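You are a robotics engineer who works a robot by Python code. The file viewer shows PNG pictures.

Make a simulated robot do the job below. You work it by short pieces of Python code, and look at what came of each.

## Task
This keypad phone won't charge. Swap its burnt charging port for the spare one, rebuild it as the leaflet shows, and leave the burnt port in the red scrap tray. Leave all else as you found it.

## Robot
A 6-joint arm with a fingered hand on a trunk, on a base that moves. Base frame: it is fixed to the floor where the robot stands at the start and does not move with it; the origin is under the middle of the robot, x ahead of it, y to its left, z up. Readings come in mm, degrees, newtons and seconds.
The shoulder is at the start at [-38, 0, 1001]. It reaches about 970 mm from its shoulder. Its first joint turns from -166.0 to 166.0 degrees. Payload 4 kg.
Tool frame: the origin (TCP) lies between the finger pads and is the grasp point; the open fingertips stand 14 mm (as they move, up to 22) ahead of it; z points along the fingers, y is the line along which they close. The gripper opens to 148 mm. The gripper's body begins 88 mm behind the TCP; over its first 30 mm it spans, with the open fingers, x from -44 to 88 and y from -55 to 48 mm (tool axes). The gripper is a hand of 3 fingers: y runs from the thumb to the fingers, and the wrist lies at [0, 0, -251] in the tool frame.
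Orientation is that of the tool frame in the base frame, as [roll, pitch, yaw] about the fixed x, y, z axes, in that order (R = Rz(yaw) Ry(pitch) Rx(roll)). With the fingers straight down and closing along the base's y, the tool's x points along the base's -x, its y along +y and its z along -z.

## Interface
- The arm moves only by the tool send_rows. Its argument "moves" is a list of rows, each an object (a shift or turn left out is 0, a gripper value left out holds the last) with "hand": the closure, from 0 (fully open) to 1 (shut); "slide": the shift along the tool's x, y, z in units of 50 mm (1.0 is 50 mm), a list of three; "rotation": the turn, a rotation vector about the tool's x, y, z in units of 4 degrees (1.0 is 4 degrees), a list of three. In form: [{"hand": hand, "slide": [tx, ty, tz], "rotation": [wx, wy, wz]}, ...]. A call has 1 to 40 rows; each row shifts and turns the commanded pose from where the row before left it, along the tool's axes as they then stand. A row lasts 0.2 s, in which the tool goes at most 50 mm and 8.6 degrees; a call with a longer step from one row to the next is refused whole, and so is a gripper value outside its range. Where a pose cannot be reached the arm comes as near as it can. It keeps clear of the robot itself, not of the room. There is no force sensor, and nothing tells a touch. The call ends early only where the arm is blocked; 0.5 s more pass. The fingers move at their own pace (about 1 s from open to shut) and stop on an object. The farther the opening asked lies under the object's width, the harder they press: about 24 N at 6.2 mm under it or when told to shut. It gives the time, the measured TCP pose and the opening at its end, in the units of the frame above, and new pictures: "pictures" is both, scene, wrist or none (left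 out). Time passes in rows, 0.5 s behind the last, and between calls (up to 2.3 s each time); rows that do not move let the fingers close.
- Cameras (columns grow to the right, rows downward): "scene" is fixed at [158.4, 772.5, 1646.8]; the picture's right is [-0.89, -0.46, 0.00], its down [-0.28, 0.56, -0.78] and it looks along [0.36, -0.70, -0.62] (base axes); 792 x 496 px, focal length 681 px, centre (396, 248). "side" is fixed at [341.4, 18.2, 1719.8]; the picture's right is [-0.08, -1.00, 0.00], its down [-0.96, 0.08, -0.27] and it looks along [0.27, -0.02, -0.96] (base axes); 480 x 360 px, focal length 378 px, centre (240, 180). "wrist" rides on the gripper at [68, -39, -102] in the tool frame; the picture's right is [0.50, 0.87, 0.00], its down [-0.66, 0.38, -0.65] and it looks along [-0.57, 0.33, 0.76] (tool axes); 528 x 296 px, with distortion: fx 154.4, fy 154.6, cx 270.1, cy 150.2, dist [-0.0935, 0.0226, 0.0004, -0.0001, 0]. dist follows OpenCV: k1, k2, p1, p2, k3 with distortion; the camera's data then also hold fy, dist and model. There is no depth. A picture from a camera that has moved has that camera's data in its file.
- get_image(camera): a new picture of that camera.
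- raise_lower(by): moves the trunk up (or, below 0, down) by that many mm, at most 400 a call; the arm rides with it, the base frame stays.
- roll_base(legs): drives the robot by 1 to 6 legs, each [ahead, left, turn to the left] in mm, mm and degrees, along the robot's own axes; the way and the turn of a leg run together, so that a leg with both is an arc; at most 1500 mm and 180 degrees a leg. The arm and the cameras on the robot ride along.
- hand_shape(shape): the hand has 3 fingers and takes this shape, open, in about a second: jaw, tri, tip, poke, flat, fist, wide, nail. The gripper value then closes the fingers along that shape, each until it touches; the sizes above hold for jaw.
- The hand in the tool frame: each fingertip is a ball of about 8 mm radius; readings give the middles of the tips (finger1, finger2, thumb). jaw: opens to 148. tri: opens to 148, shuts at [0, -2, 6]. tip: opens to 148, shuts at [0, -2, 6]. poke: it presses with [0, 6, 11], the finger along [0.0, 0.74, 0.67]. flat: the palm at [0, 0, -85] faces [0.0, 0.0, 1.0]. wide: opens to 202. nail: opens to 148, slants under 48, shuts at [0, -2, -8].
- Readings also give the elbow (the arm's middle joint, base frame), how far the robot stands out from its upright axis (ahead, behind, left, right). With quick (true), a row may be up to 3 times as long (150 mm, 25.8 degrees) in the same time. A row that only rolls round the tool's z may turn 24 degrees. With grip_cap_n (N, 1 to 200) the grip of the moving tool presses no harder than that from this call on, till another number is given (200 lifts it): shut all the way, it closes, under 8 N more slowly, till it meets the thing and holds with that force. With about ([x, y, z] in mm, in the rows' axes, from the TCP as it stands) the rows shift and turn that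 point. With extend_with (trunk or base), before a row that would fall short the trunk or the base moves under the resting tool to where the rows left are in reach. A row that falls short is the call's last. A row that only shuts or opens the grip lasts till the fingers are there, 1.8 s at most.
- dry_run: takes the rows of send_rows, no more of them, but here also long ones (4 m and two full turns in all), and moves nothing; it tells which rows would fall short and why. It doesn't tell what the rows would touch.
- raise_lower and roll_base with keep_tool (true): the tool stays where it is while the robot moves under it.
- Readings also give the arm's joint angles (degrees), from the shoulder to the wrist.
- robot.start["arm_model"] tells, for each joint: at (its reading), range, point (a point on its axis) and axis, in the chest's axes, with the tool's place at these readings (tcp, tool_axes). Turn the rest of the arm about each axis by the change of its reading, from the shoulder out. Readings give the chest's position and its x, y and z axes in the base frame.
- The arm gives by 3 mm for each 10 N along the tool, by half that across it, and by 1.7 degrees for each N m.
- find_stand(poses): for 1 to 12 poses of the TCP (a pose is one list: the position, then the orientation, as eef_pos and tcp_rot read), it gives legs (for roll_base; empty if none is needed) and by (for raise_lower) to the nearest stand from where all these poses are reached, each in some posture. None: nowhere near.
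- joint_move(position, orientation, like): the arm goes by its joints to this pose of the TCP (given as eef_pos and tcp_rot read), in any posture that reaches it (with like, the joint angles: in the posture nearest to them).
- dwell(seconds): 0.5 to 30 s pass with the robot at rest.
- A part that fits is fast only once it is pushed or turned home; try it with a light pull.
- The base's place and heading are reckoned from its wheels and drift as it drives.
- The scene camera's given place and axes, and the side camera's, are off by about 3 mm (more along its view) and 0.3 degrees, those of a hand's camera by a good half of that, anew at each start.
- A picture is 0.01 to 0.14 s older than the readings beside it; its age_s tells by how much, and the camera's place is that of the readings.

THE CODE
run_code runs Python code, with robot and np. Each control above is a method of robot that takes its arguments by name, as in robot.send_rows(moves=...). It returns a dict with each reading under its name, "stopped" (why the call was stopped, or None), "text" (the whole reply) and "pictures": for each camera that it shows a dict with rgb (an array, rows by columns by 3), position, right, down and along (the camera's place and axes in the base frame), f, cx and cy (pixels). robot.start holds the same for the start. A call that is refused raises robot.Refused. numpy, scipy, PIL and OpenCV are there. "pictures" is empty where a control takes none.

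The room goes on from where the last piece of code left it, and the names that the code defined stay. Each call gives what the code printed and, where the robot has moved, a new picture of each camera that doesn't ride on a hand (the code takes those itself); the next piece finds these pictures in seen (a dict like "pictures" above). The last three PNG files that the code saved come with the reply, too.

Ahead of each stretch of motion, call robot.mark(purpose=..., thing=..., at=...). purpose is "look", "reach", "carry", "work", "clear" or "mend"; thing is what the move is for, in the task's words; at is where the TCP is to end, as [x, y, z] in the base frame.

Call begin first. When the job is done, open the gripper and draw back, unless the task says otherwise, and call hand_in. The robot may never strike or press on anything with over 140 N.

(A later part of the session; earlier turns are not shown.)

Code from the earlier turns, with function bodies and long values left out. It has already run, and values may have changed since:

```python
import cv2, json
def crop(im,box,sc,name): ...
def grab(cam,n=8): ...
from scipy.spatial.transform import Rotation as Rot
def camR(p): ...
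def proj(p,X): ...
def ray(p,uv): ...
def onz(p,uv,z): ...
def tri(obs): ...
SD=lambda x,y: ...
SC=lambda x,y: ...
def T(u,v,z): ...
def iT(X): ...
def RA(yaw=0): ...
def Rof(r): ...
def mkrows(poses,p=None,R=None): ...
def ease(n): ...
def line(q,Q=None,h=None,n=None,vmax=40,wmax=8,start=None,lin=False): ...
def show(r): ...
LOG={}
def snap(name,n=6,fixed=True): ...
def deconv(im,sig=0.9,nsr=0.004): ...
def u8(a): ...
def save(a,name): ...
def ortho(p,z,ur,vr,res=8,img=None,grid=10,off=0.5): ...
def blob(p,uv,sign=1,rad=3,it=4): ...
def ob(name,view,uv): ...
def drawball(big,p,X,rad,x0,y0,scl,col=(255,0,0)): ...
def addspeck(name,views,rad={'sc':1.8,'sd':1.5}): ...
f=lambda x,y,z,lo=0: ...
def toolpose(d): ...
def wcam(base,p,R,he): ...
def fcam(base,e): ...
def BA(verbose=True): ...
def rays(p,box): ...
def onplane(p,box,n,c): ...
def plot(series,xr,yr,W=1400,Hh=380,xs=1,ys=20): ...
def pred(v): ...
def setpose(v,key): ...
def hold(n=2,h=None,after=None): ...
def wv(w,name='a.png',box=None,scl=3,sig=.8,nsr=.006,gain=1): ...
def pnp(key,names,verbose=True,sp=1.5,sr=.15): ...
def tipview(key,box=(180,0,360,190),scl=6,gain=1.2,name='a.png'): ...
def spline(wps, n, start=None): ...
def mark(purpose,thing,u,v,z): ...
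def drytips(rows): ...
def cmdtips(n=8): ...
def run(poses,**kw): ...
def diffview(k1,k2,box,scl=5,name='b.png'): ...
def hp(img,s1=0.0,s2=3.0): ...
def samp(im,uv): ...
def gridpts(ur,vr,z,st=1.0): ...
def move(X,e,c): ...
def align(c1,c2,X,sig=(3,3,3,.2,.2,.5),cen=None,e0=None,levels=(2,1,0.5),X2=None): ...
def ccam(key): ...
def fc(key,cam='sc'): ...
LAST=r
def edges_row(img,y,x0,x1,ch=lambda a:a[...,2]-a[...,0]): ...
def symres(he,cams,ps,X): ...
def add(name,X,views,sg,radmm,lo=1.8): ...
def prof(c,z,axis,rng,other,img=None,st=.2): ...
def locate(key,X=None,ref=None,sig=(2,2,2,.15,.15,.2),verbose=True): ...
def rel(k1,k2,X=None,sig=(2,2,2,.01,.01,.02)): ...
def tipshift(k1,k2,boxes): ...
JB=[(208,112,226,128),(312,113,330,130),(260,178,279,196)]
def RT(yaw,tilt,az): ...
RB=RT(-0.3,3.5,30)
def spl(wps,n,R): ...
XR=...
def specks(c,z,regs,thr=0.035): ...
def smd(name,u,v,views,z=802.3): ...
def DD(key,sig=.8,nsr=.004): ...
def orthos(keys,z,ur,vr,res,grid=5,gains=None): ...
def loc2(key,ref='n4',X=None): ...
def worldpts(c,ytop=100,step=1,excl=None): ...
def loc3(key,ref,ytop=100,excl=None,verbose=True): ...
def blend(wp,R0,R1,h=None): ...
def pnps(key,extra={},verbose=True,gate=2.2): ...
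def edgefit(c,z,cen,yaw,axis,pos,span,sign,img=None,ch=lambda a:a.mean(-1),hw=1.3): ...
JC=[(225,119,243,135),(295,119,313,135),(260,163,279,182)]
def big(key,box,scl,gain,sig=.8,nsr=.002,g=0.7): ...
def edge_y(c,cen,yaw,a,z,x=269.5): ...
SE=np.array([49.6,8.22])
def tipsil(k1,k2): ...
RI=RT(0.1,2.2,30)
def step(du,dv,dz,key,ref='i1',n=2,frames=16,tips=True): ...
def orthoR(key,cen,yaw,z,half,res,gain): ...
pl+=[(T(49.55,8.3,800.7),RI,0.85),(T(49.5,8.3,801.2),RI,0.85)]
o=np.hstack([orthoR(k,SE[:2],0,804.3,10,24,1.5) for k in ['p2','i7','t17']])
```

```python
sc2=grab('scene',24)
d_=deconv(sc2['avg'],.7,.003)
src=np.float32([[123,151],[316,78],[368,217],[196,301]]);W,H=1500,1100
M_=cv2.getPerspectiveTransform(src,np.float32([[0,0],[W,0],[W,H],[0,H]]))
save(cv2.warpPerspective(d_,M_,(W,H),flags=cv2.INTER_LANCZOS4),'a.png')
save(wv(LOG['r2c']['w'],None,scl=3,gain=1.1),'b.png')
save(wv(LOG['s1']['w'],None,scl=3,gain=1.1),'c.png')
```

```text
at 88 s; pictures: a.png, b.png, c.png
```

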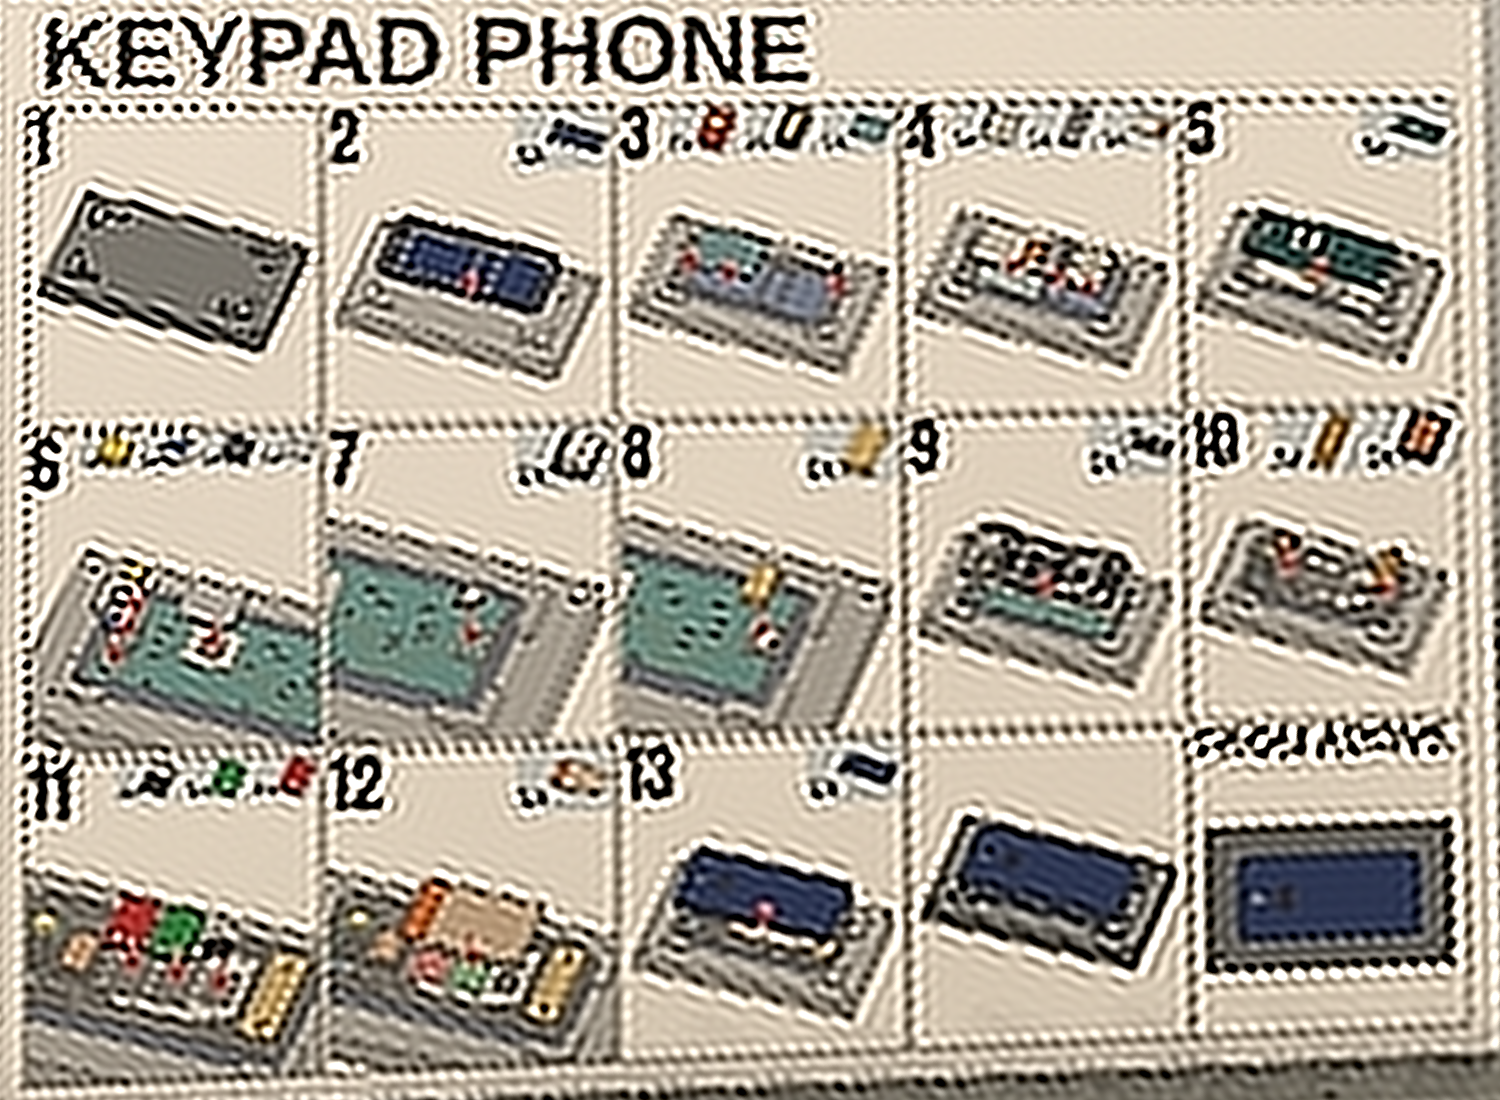

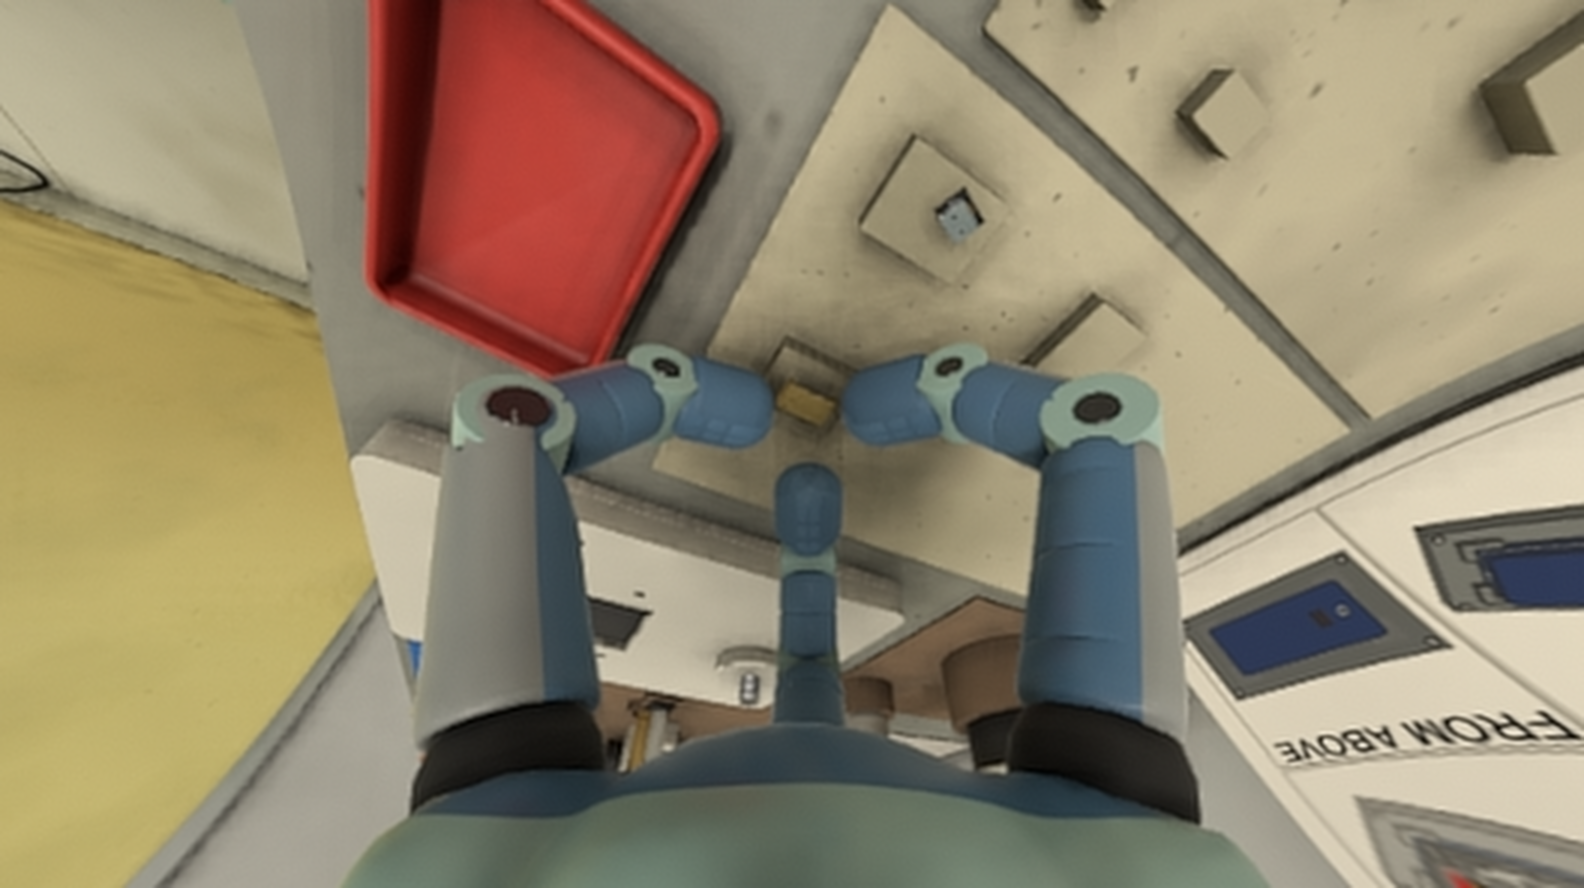

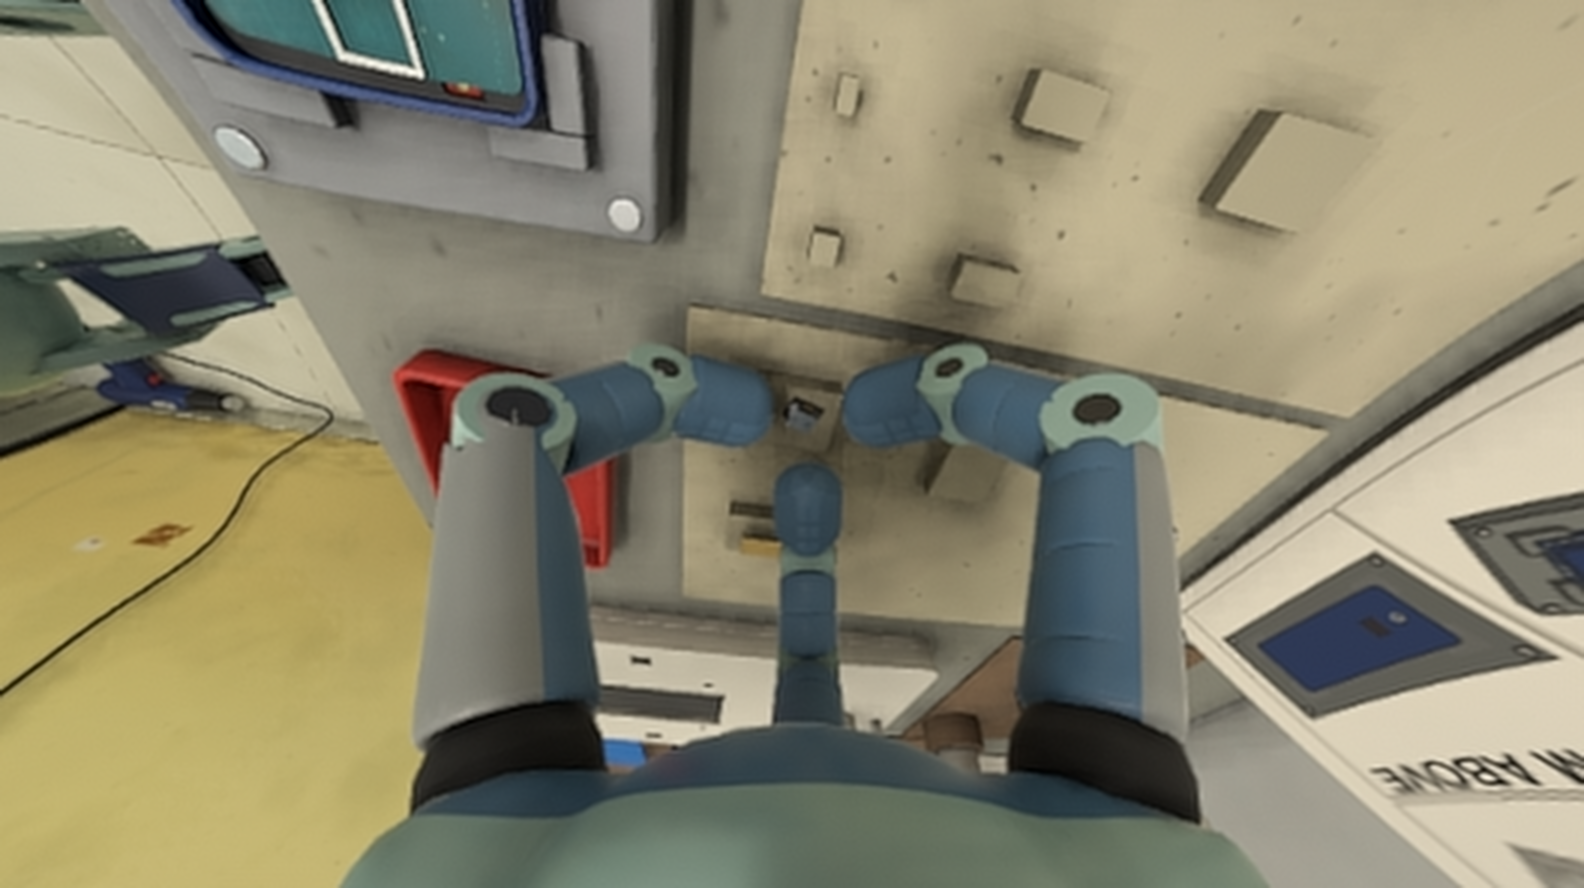

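```python
for k in ['n1','n2','n4','n5','br_grip','br_up','top1','r2a','r2b','r2c']:
    d=LOG[k];print(k,'cmd',iT(d['cmd']['p']),d['cmd']['h'],'rot',Rot.from_matrix(d['cmd']['R']@RB.T).as_rotvec(degrees=True),'true',iT(d['p']) if 'p' in d else None,'cam' in d,d['r']['fingertips'],d['r']['grip_width'])
save(np.hstack([big(k,(252,120,288,158),13,1.6) for k in ['n4','n5','r2c']]),'a.png')
save(np.hstack([big(k,(252,120,288,158),13,1.6) for k in ['br_grip','br_up','r2b']]),'b.png')
o=np.hstack([orthoR('n4',(49.6,8.25),0,806.2,12,20,1.5),orthoR('r2c',(183.5,86.5),0,795.6,12,20,1.5),orthoR('n2',(49.6,8.25),0,806.2,12,20,1.5)])
save(o,'c.png')
```

```text
n1 cmd [ 43.99   6.97 832.  ] 0.72 rot [  3.53  -0.27 -29.69] true [ 44.66   6.62 831.9 ] True [[24.3, 13.7, -8.6], [-23.6, 14.2, -8.3], [0.5, -29.4, -7.3]] 40.2
n2 cmd [ 49.6   9.  811. ] 0.8 rot [3.44 0.65 0.3 ] true [ 49.42   8.63 810.63] True [[18.5, 10.8, -7.9], [-19.3, 11.8, -7.9], [-0.1, -23.0, -7.4]] 29.2
n4 cmd [ 49.6   9.  802. ] 0.8 rot [3.44 0.65 0.3 ] true [ 49.88   8.77 801.86] True [[18.5, 10.8, -7.9], [-20.5, 12.2, -8.1], [-0.1, -23.0, -7.4]] 29.5
n5 cmd [ 49.6   9.  799.5] 0.8 rot [3.44 0.65 0.3 ] true [ 49.86   8.59 800.33] True [[18.5, 10.8, -7.9], [-20.5, 12.2, -8.1], [0.8, -22.5, -9.3]] 29.7
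br_grip cmd [ 49.8   8.4 800.8] 1.0 rot [0. 0. 0.] true [ 49.49   8.29 801.17] True [[11.2, 5.9, -7.9], [-11.1, 5.6, -7.5], [1.0, -13.2, -7.7]] 8.8
br_up cmd [ 49.8   8.4 812. ] 1.0 rot [0. 0. 0.] true [ 50.14   7.83 811.66] True [[11.2, 5.9, -7.9], [-11.1, 5.6, -7.5], [1.0, -13.2, -7.7]] 8.6
top1 cmd [108.  44. 814.] 1.0 rot [0. 0. 0.] true [108.17  43.58 813.85] True [[11.2, 5.9, -7.9], [-11.1, 5.6, -7.5], [1.0, -13.2, -7.7]] 8.8
r2a cmd [183.   86.5 794. ] 1.0 rot [0. 0. 0.] true [183.16  86.76 794.16] True [[11.2, 5.9, -7.9], [-11.1, 5.6, -7.5], [1.0, -13.2, -7.7]] 8.8
r2b cmd [183.   86.5 789. ] 1.0 rot [0. 0. 0.] true None False [[11.2, 5.9, -7.9], [-11.1, 5.6, -7.5], [-0.1, -13.3, -9.1]] 9.5
r2c cmd [183.   86.5 803. ] 0.85 rot [0. 0. 0.] true [183.08  86.56 802.88] True [[16.9, 10.0, -7.9], [-16.6, 9.2, -8.4], [0.4, -18.7, -8.0]] 22.3
at 88 s; pictures: a.png, b.png, c.png
```

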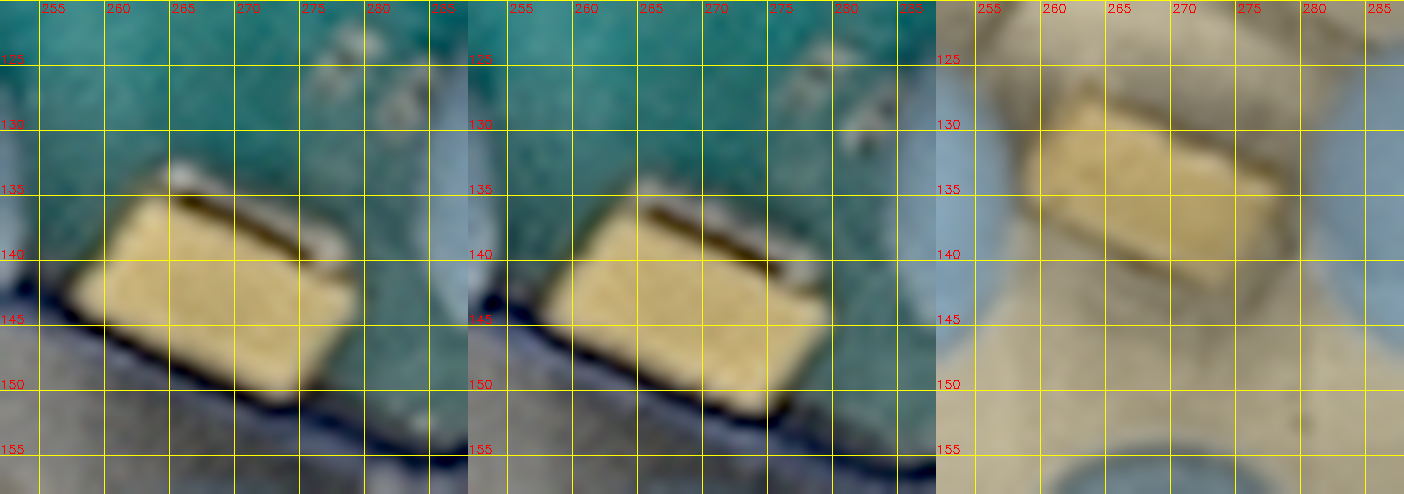

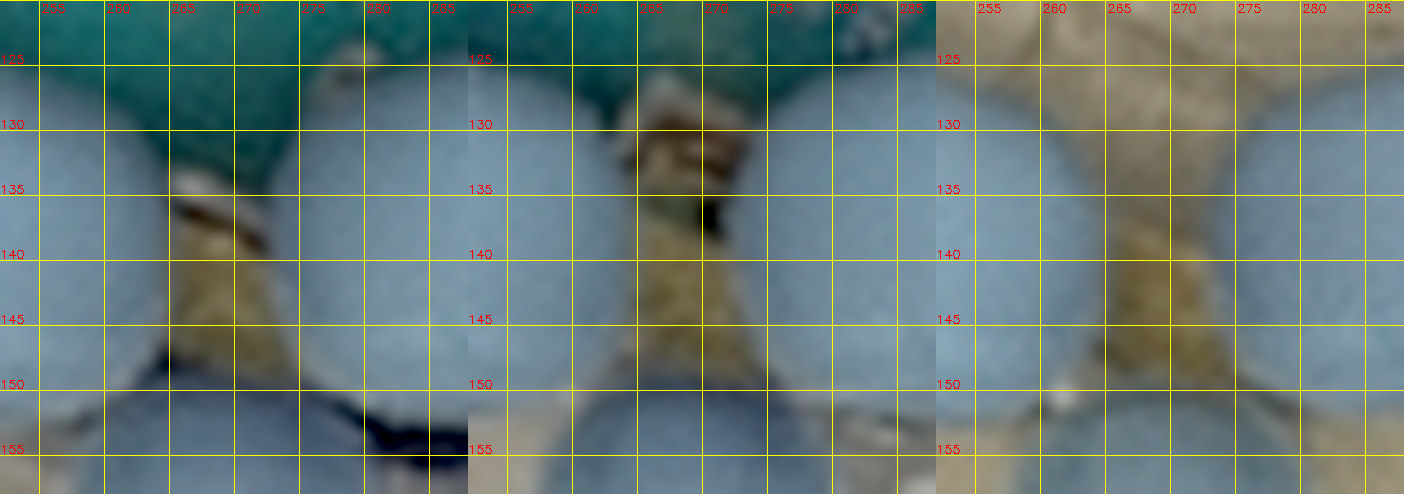

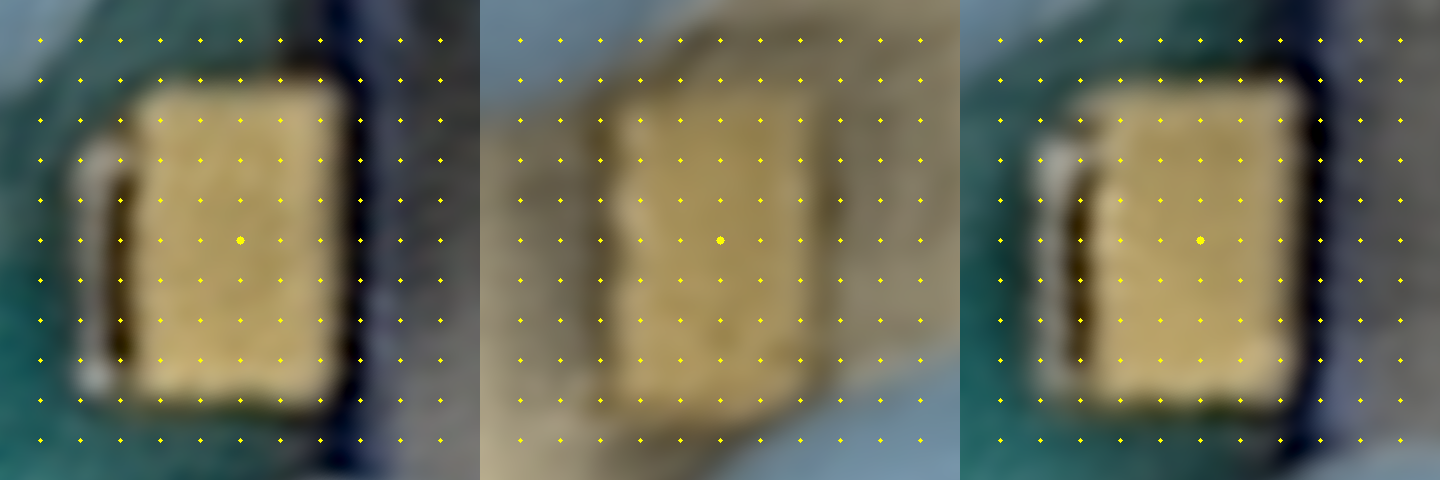

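```python
mark('reach','port bracket',183.1,86.3,791.2)
wp=spl([(50,8.8,811),(62,16,822),(120,50,824),(174,81,816),(183.1,86.3,803),(183.1,86.3,791.2)],13,RI)
pl=blend(wp,RI,RB); pl=[(q,Q,0.85 if i<3 else 0.8) for i,(q,Q,_) in enumerate(pl)]
run(pl+hold(1,after=pl),grip_cap_n=5)
snap('b1',16,False);loc3('b1','r2c')
save(big('b1',(245,115,295,165),16,1.6),'a.png')
save(np.hstack([orthoR(k,(183.5,86.5),0,795.6,12,20,1.5) for k in ['r2c','b1']]),'c.png')
```

```text
t 91.2 T [184.05  86.29 790.9 ] err [ 0.95 -0.01 -0.3 ] rot err [-0.27  0.32  0.13] w 28.4 tips [[20.0, 10.6, -7.5], [-20.3, 11.1, -8.2], [0.5, -23.1, -7.9]] stop None
b1 ref r2c true [183.01  87.68 788.62] minus cmd [-0.09  1.38 -2.58] rot [-0.59  0.61  0.32] 0.892
at 91 s; pictures: scene, side, a.png, c.png
```

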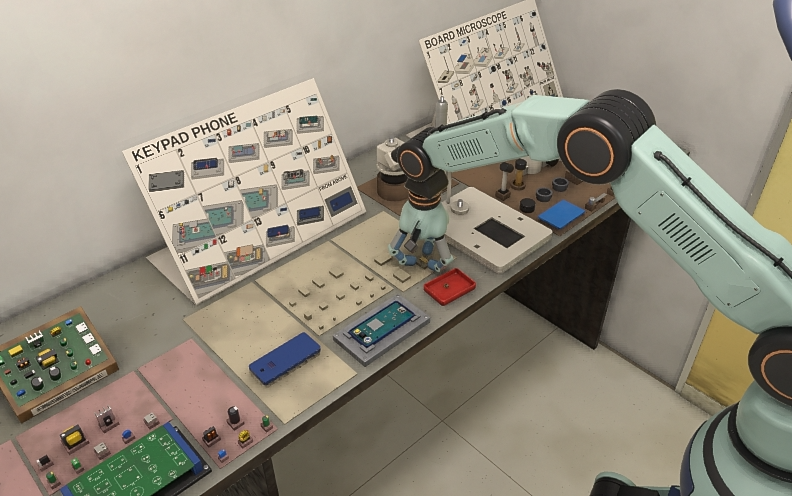

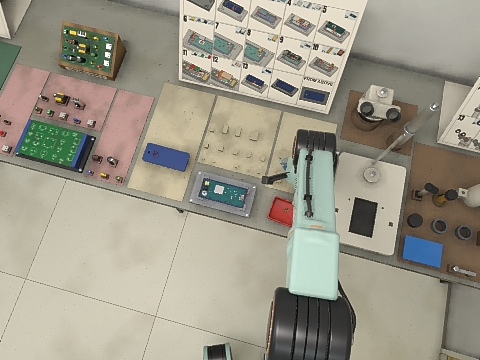

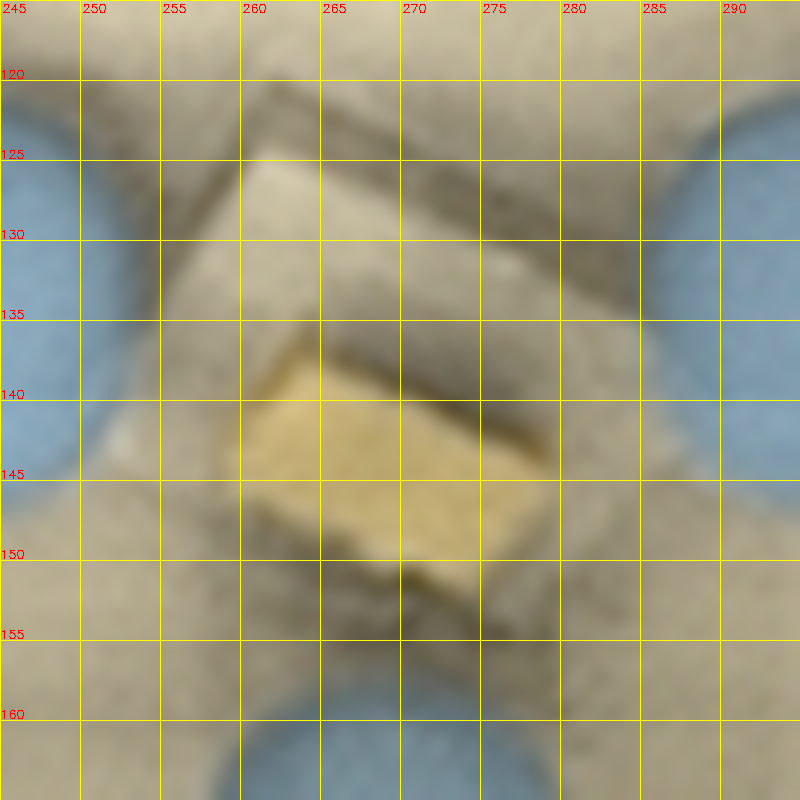

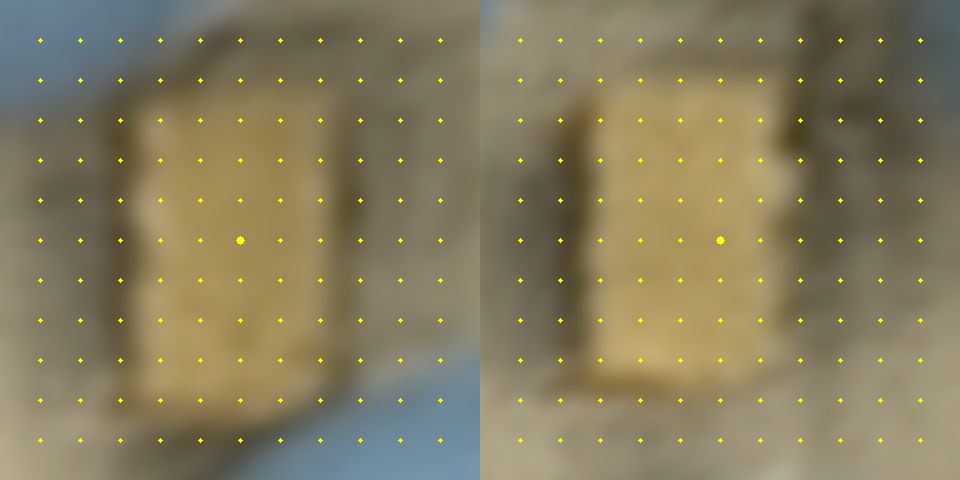

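```python
loc3('b1','r2a')
rel('r2a','b1',XR)
save(np.hstack([orthoR(k,(183.5,86.5),0,795.6,12,20,1.5) for k in ['r2c','b1']]),'c.png')
```

```text
b1 ref r2a true [182.99  87.7  788.87] minus cmd [-0.11  1.4  -2.33] rot [-0.46  0.57  0.26] 0.898
b1 vs r2a hand minus cmd [-0.28 -0.45 -0.91 -0.14  0.   -0.04] 0.733
at 91 s; pictures: c.png
```

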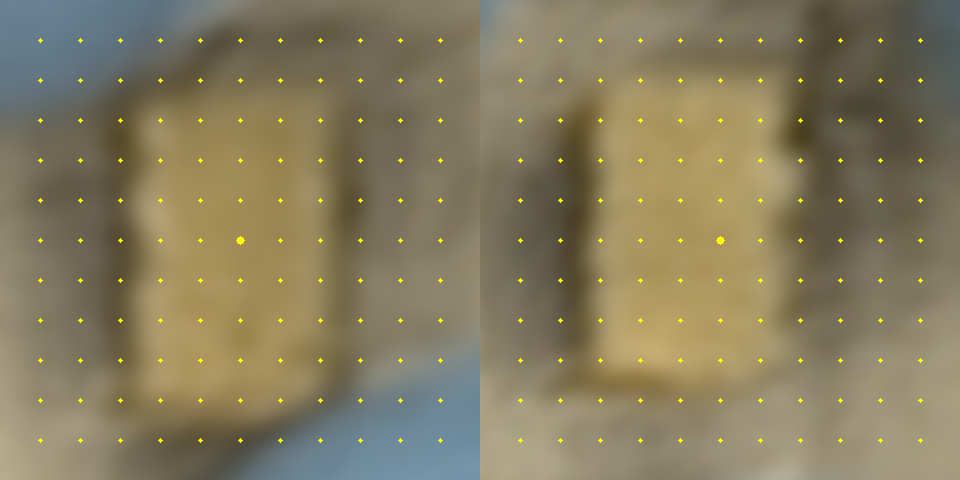

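```python
save(np.vstack([wv(LOG[k]['w'],None,scl=2,gain=1.1) for k in ['r2a','b1']]),'a.png')
c1=LOG['r2a']['cam'];c2=LOG['b1']['cam'];c3=ccam('b1')
a=ortho(c1,784.4,(40,200),(-30,170),4,DD('r2a'),grid=0).mean(2);b=ortho(c2,784.4,(40,200),(-30,170),4,DD('b1'),grid=0).mean(2);c=ortho(c3,784.4,(40,200),(-30,170),4,DD('b1'),grid=0).mean(2)
save(np.hstack([np.dstack([a,b,b]),np.dstack([a,c,c])]),'b.png')
print(LAST['text'])
```

```text
clock: 91.2
eef_pos: [582.9, -160.8, 790.9]
tcp_rot: [178.5, 2.7, 70.3]
grip_width: 28.4
shape: nail
fingertips: [[20.0, 10.6, -7.5], [-20.3, 11.1, -8.2], [0.5, -23.1, -7.9]]
joint angles: [13.8, 42.3, 0.0, 69.0, -0.3, 56.4, 6.4]
elbow: [279.1, -67.2, 1191.4]
joints allow a turn about the tool's z of: [160.0, -180.0]
trunk travel left (down, up): [-150.0, 167.0]
robot x, y, heading: [0.6, 2.8, -0.3]
stands out: [646.0, 316.0, 348.0, 260.0]
chest position: [-68.0, 0.2, 1006.0]
chest axes: [[0.9805, 0.0, -0.1965], [0.0, 1.0, 0.0], [0.1965, 0.0, 0.9805]]
at 91 s; pictures: a.png, b.png
```

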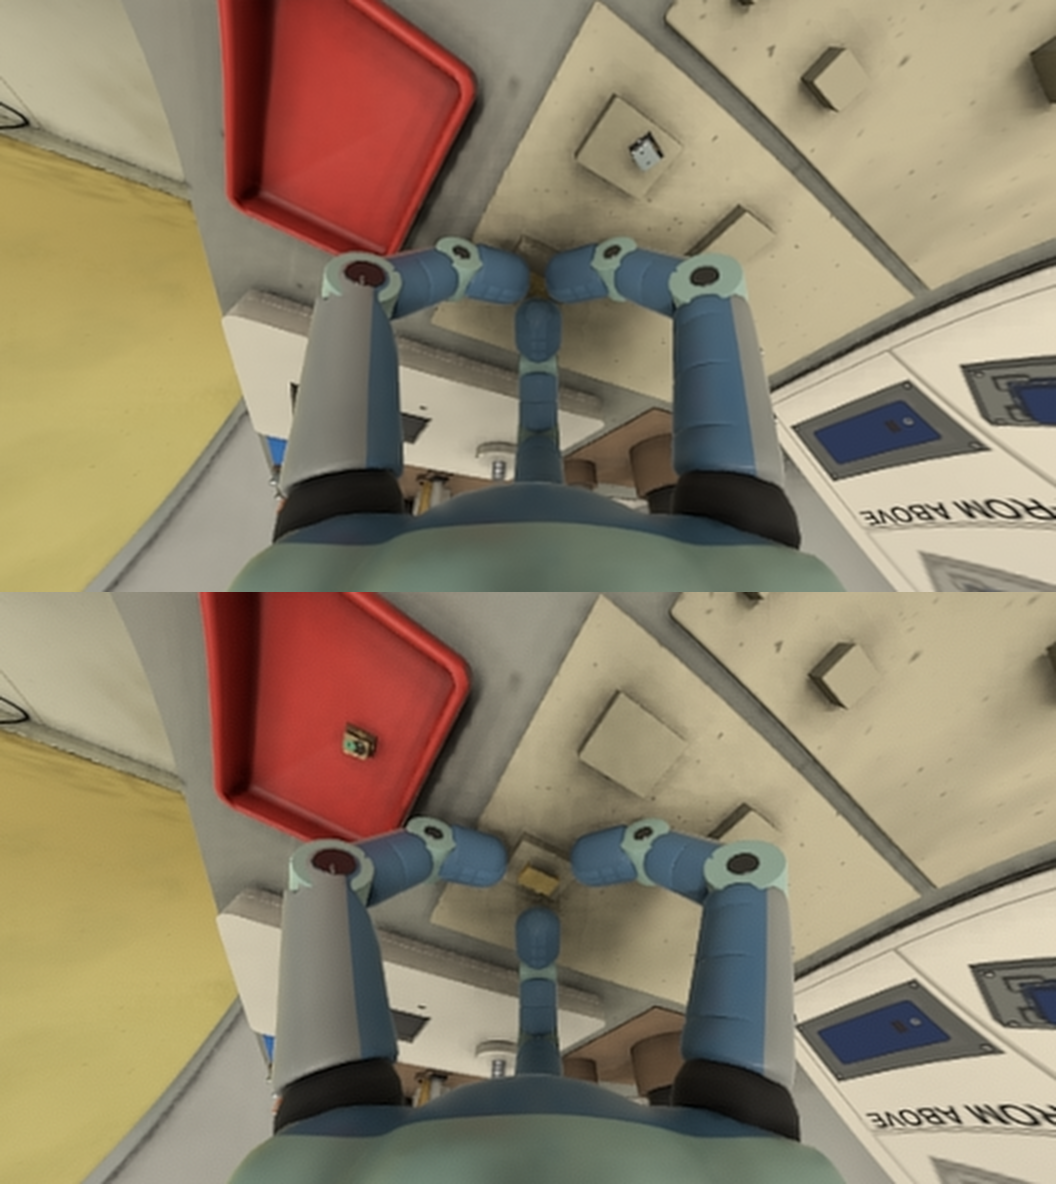

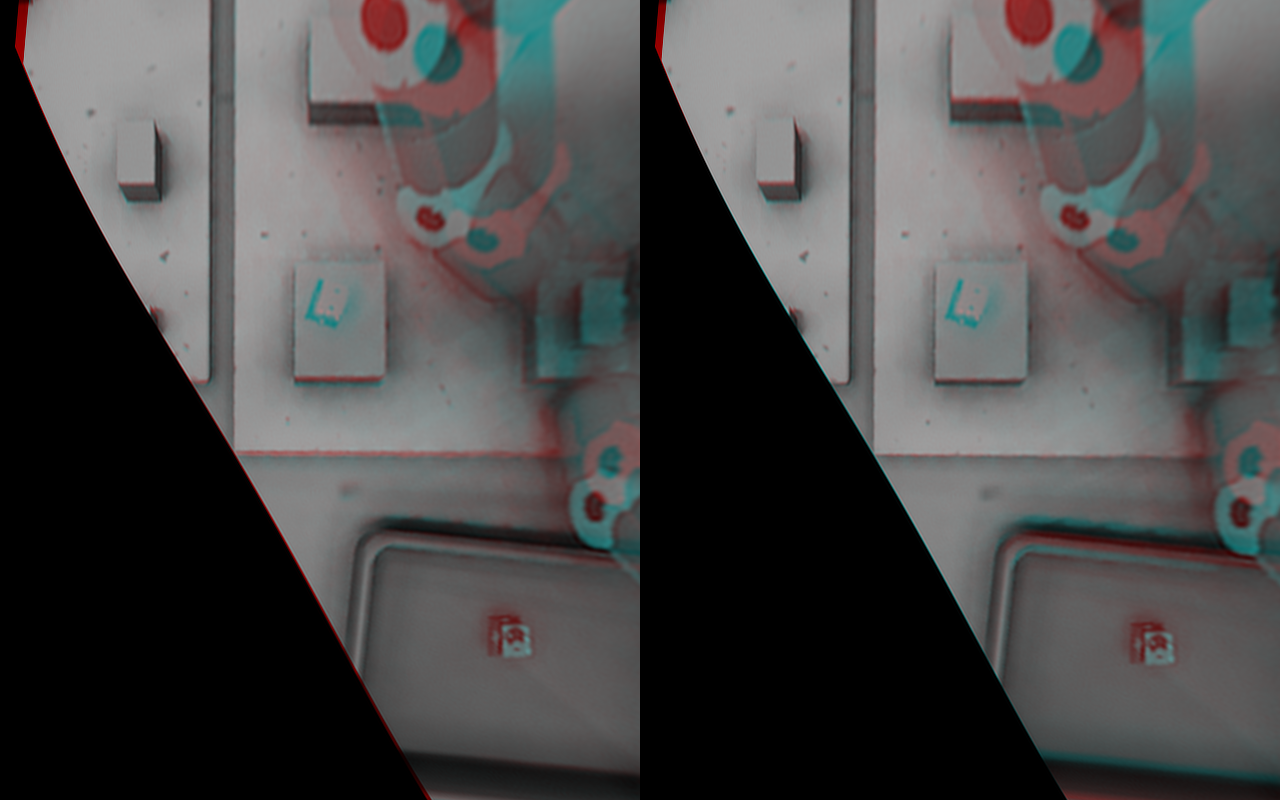

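```python
EXT=lambda q:(q[...,0]>115)&(q[...,1]<42)&(q[...,1]>-62)&(q[...,2]>700)
loc3('b1','r2a',excl=EXT)
save(np.hstack([orthoR(k,(183.5,86.5),0,795.6,12,20,1.5) for k in ['r2c','b1']]),'c.png')
print(iT(LOG['b1']['p']))
if abs(iT(LOG['b1']['p'])-[183.1,86.3,791.0]).max()<1.0:
    mark('reach','port bracket',183.1,86.3,791.2)
    run(hold(1,h=1.0)+hold(1,h=1.0),grip_cap_n=5)
    snap('b2',16,False);loc3('b2','b1',excl=EXT)
    print(tipshift('br_grip','b2',JB),tipshift('br_up','b2',JB))
    save(np.hstack([big(k,(252,120,288,158),13,1.8) for k in ['br_grip','r2a','b2']]),'b.png')
```

```text
b1 ref r2a true [183.07  86.17 790.21] minus cmd [-0.03 -0.13 -0.99] rot [-0.18  0.34  0.09] 0.925
[183.07  86.17 790.21]
t 92.8 T [184.28  86.26 791.  ] err [ 1.18 -0.04 -0.2 ] rot err [-0.17  0.32  0.14] w 8.5 tips [[8.2, 3.4, -9.6], [-12.0, 8.1, -7.0], [0.0, -12.5, -9.4]] stop None
b2 ref b1 true [183.37  86.41 790.77] minus cmd [ 0.27  0.11 -0.43] rot [-0.14  0.33  0.07] 0.99
[array([0.71, 0.71]), array([-5.31,  1.88]), array([0.17, 0.17])] [array([0.57, 0.83]), array([-5.03,  1.83]), array([0.68, 0.18])]
at 93 s; pictures: scene, side, c.png, b.png
```

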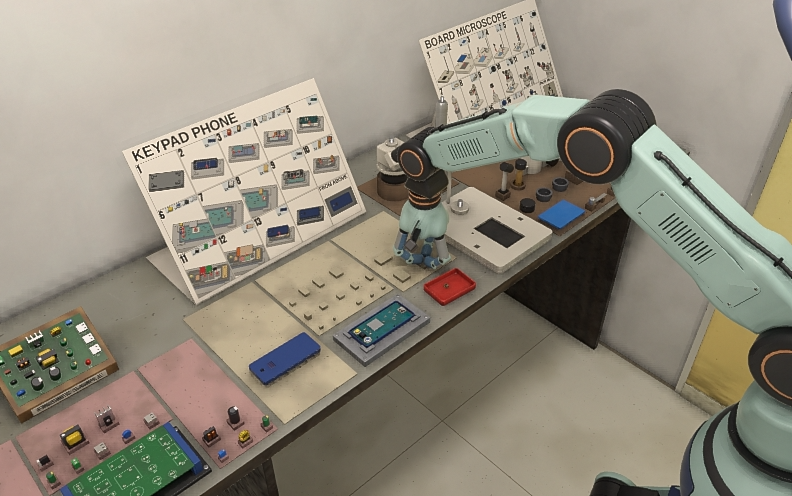

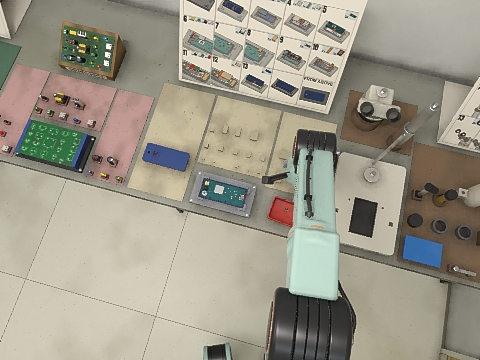

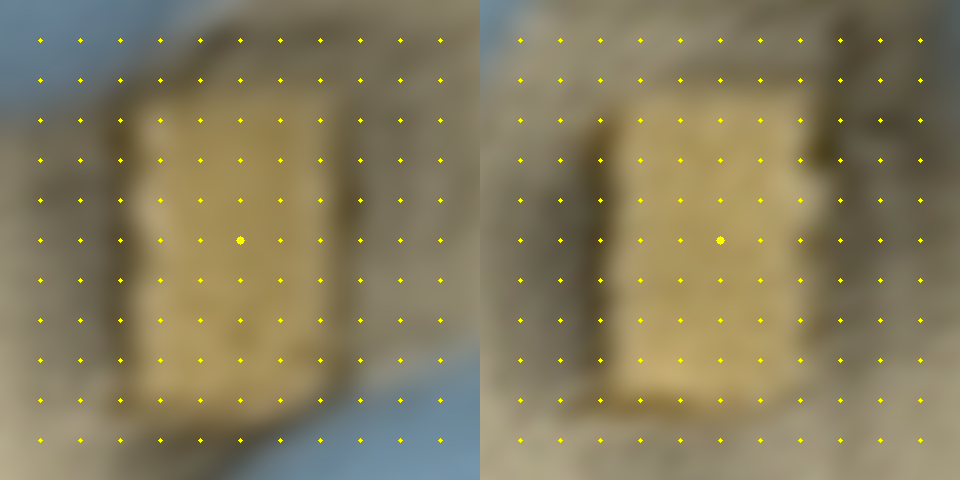

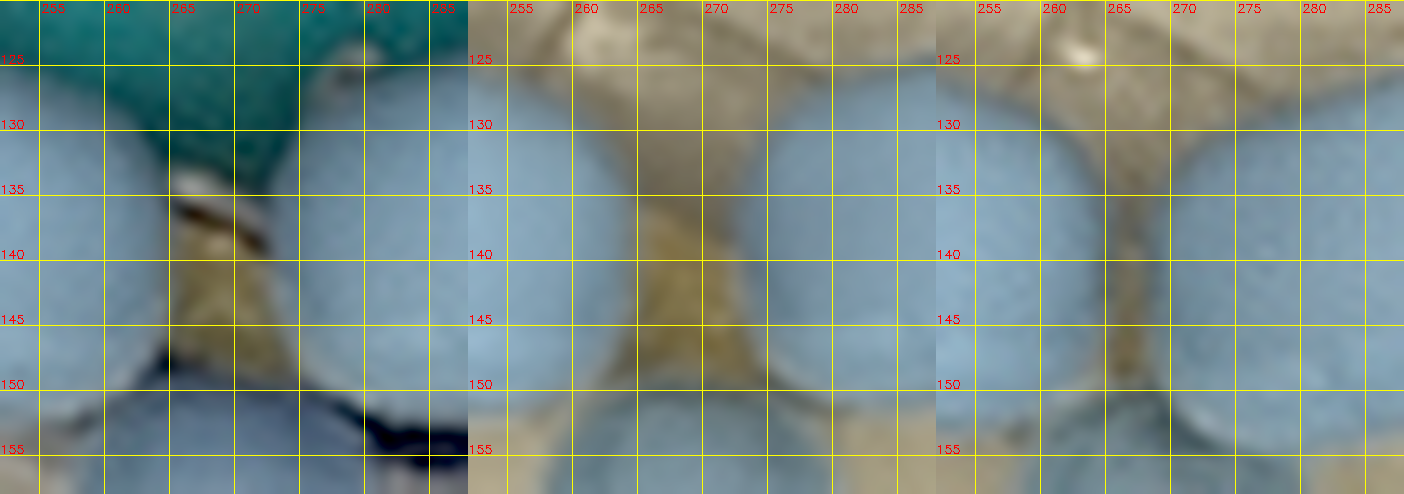

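```python
snap('b2',32,True);loc3('b2','b1',excl=EXT)
save(np.hstack([big(k,(240,115,300,170),12,2.0) for k in ['r2a','b2']]),'a.png')
def fv(key,cam,X,half,scl,gain=1.2):
    c=fc(key,cam);q=proj(c,np.asarray(X)[None])[0];x,y=int(q[0]),int(q[1])
    return u8(cv2.resize(c['avg'][y-half:y+half,x-half:x+half]*gain,None,fx=scl,fy=scl,interpolation=cv2.INTER_LANCZOS4))
LOG['b2']['sc']=grab('scene',16);LOG['b2']['sd']=grab('side',16)
save(np.hstack([fv('b2','sc',T(183,86,795),30,12),fv('b2','sd',T(183,86,795),30,12)]),'b.png')
```

```text
b2 ref b1 true [183.37  86.41 790.77] minus cmd [ 0.27  0.11 -0.43] rot [-0.14  0.33  0.07] 0.99
at 93 s; pictures: a.png, b.png
```

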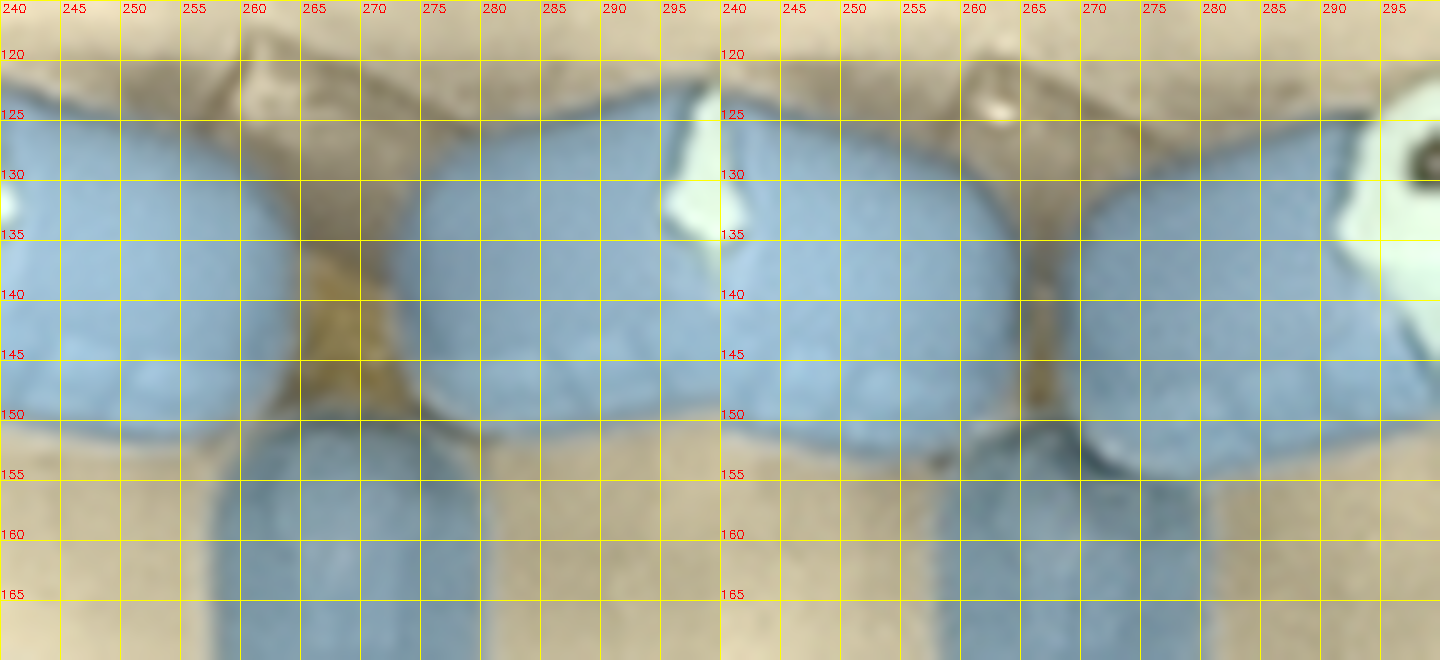

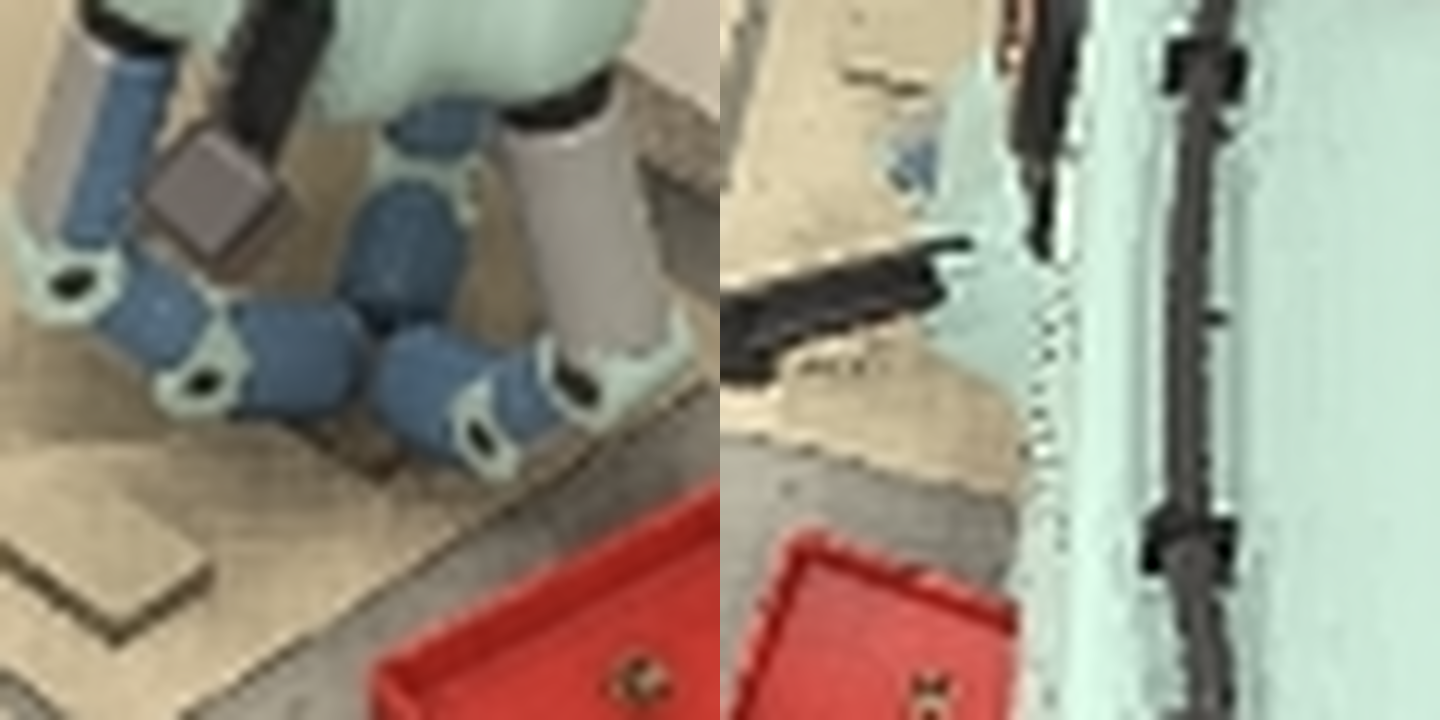

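```python
mark('mend','port bracket',183.1,86.3,791.2)
run(hold(1,h=0.83)+hold(1),grip_cap_n=5)
snap('b3',24,False);loc3('b3','b1',excl=EXT)
save(np.hstack([big(k,(245,115,295,165),14,1.6) for k in ['b1','b3']]),'a.png')
save(np.hstack([orthoR(k,(183.5,86.5),0,795.6,14,20,1.5) for k in ['b1','b3']]),'c.png')
```

```text
t 94.0 T [184.21  86.13 790.7 ] err [ 1.11 -0.17 -0.5 ] rot err [-0.27  0.32  0.13] w 25.6 tips [[18.5, 11.5, -8.5], [-18.5, 10.7, -7.5], [-0.1, -21.5, -7.7]] stop None
b3 ref b1 true [183.3   86.38 790.43] minus cmd [ 0.2   0.08 -0.77] rot [-0.17  0.35  0.09] 0.993
at 94 s; pictures: scene, side, a.png, c.png
```

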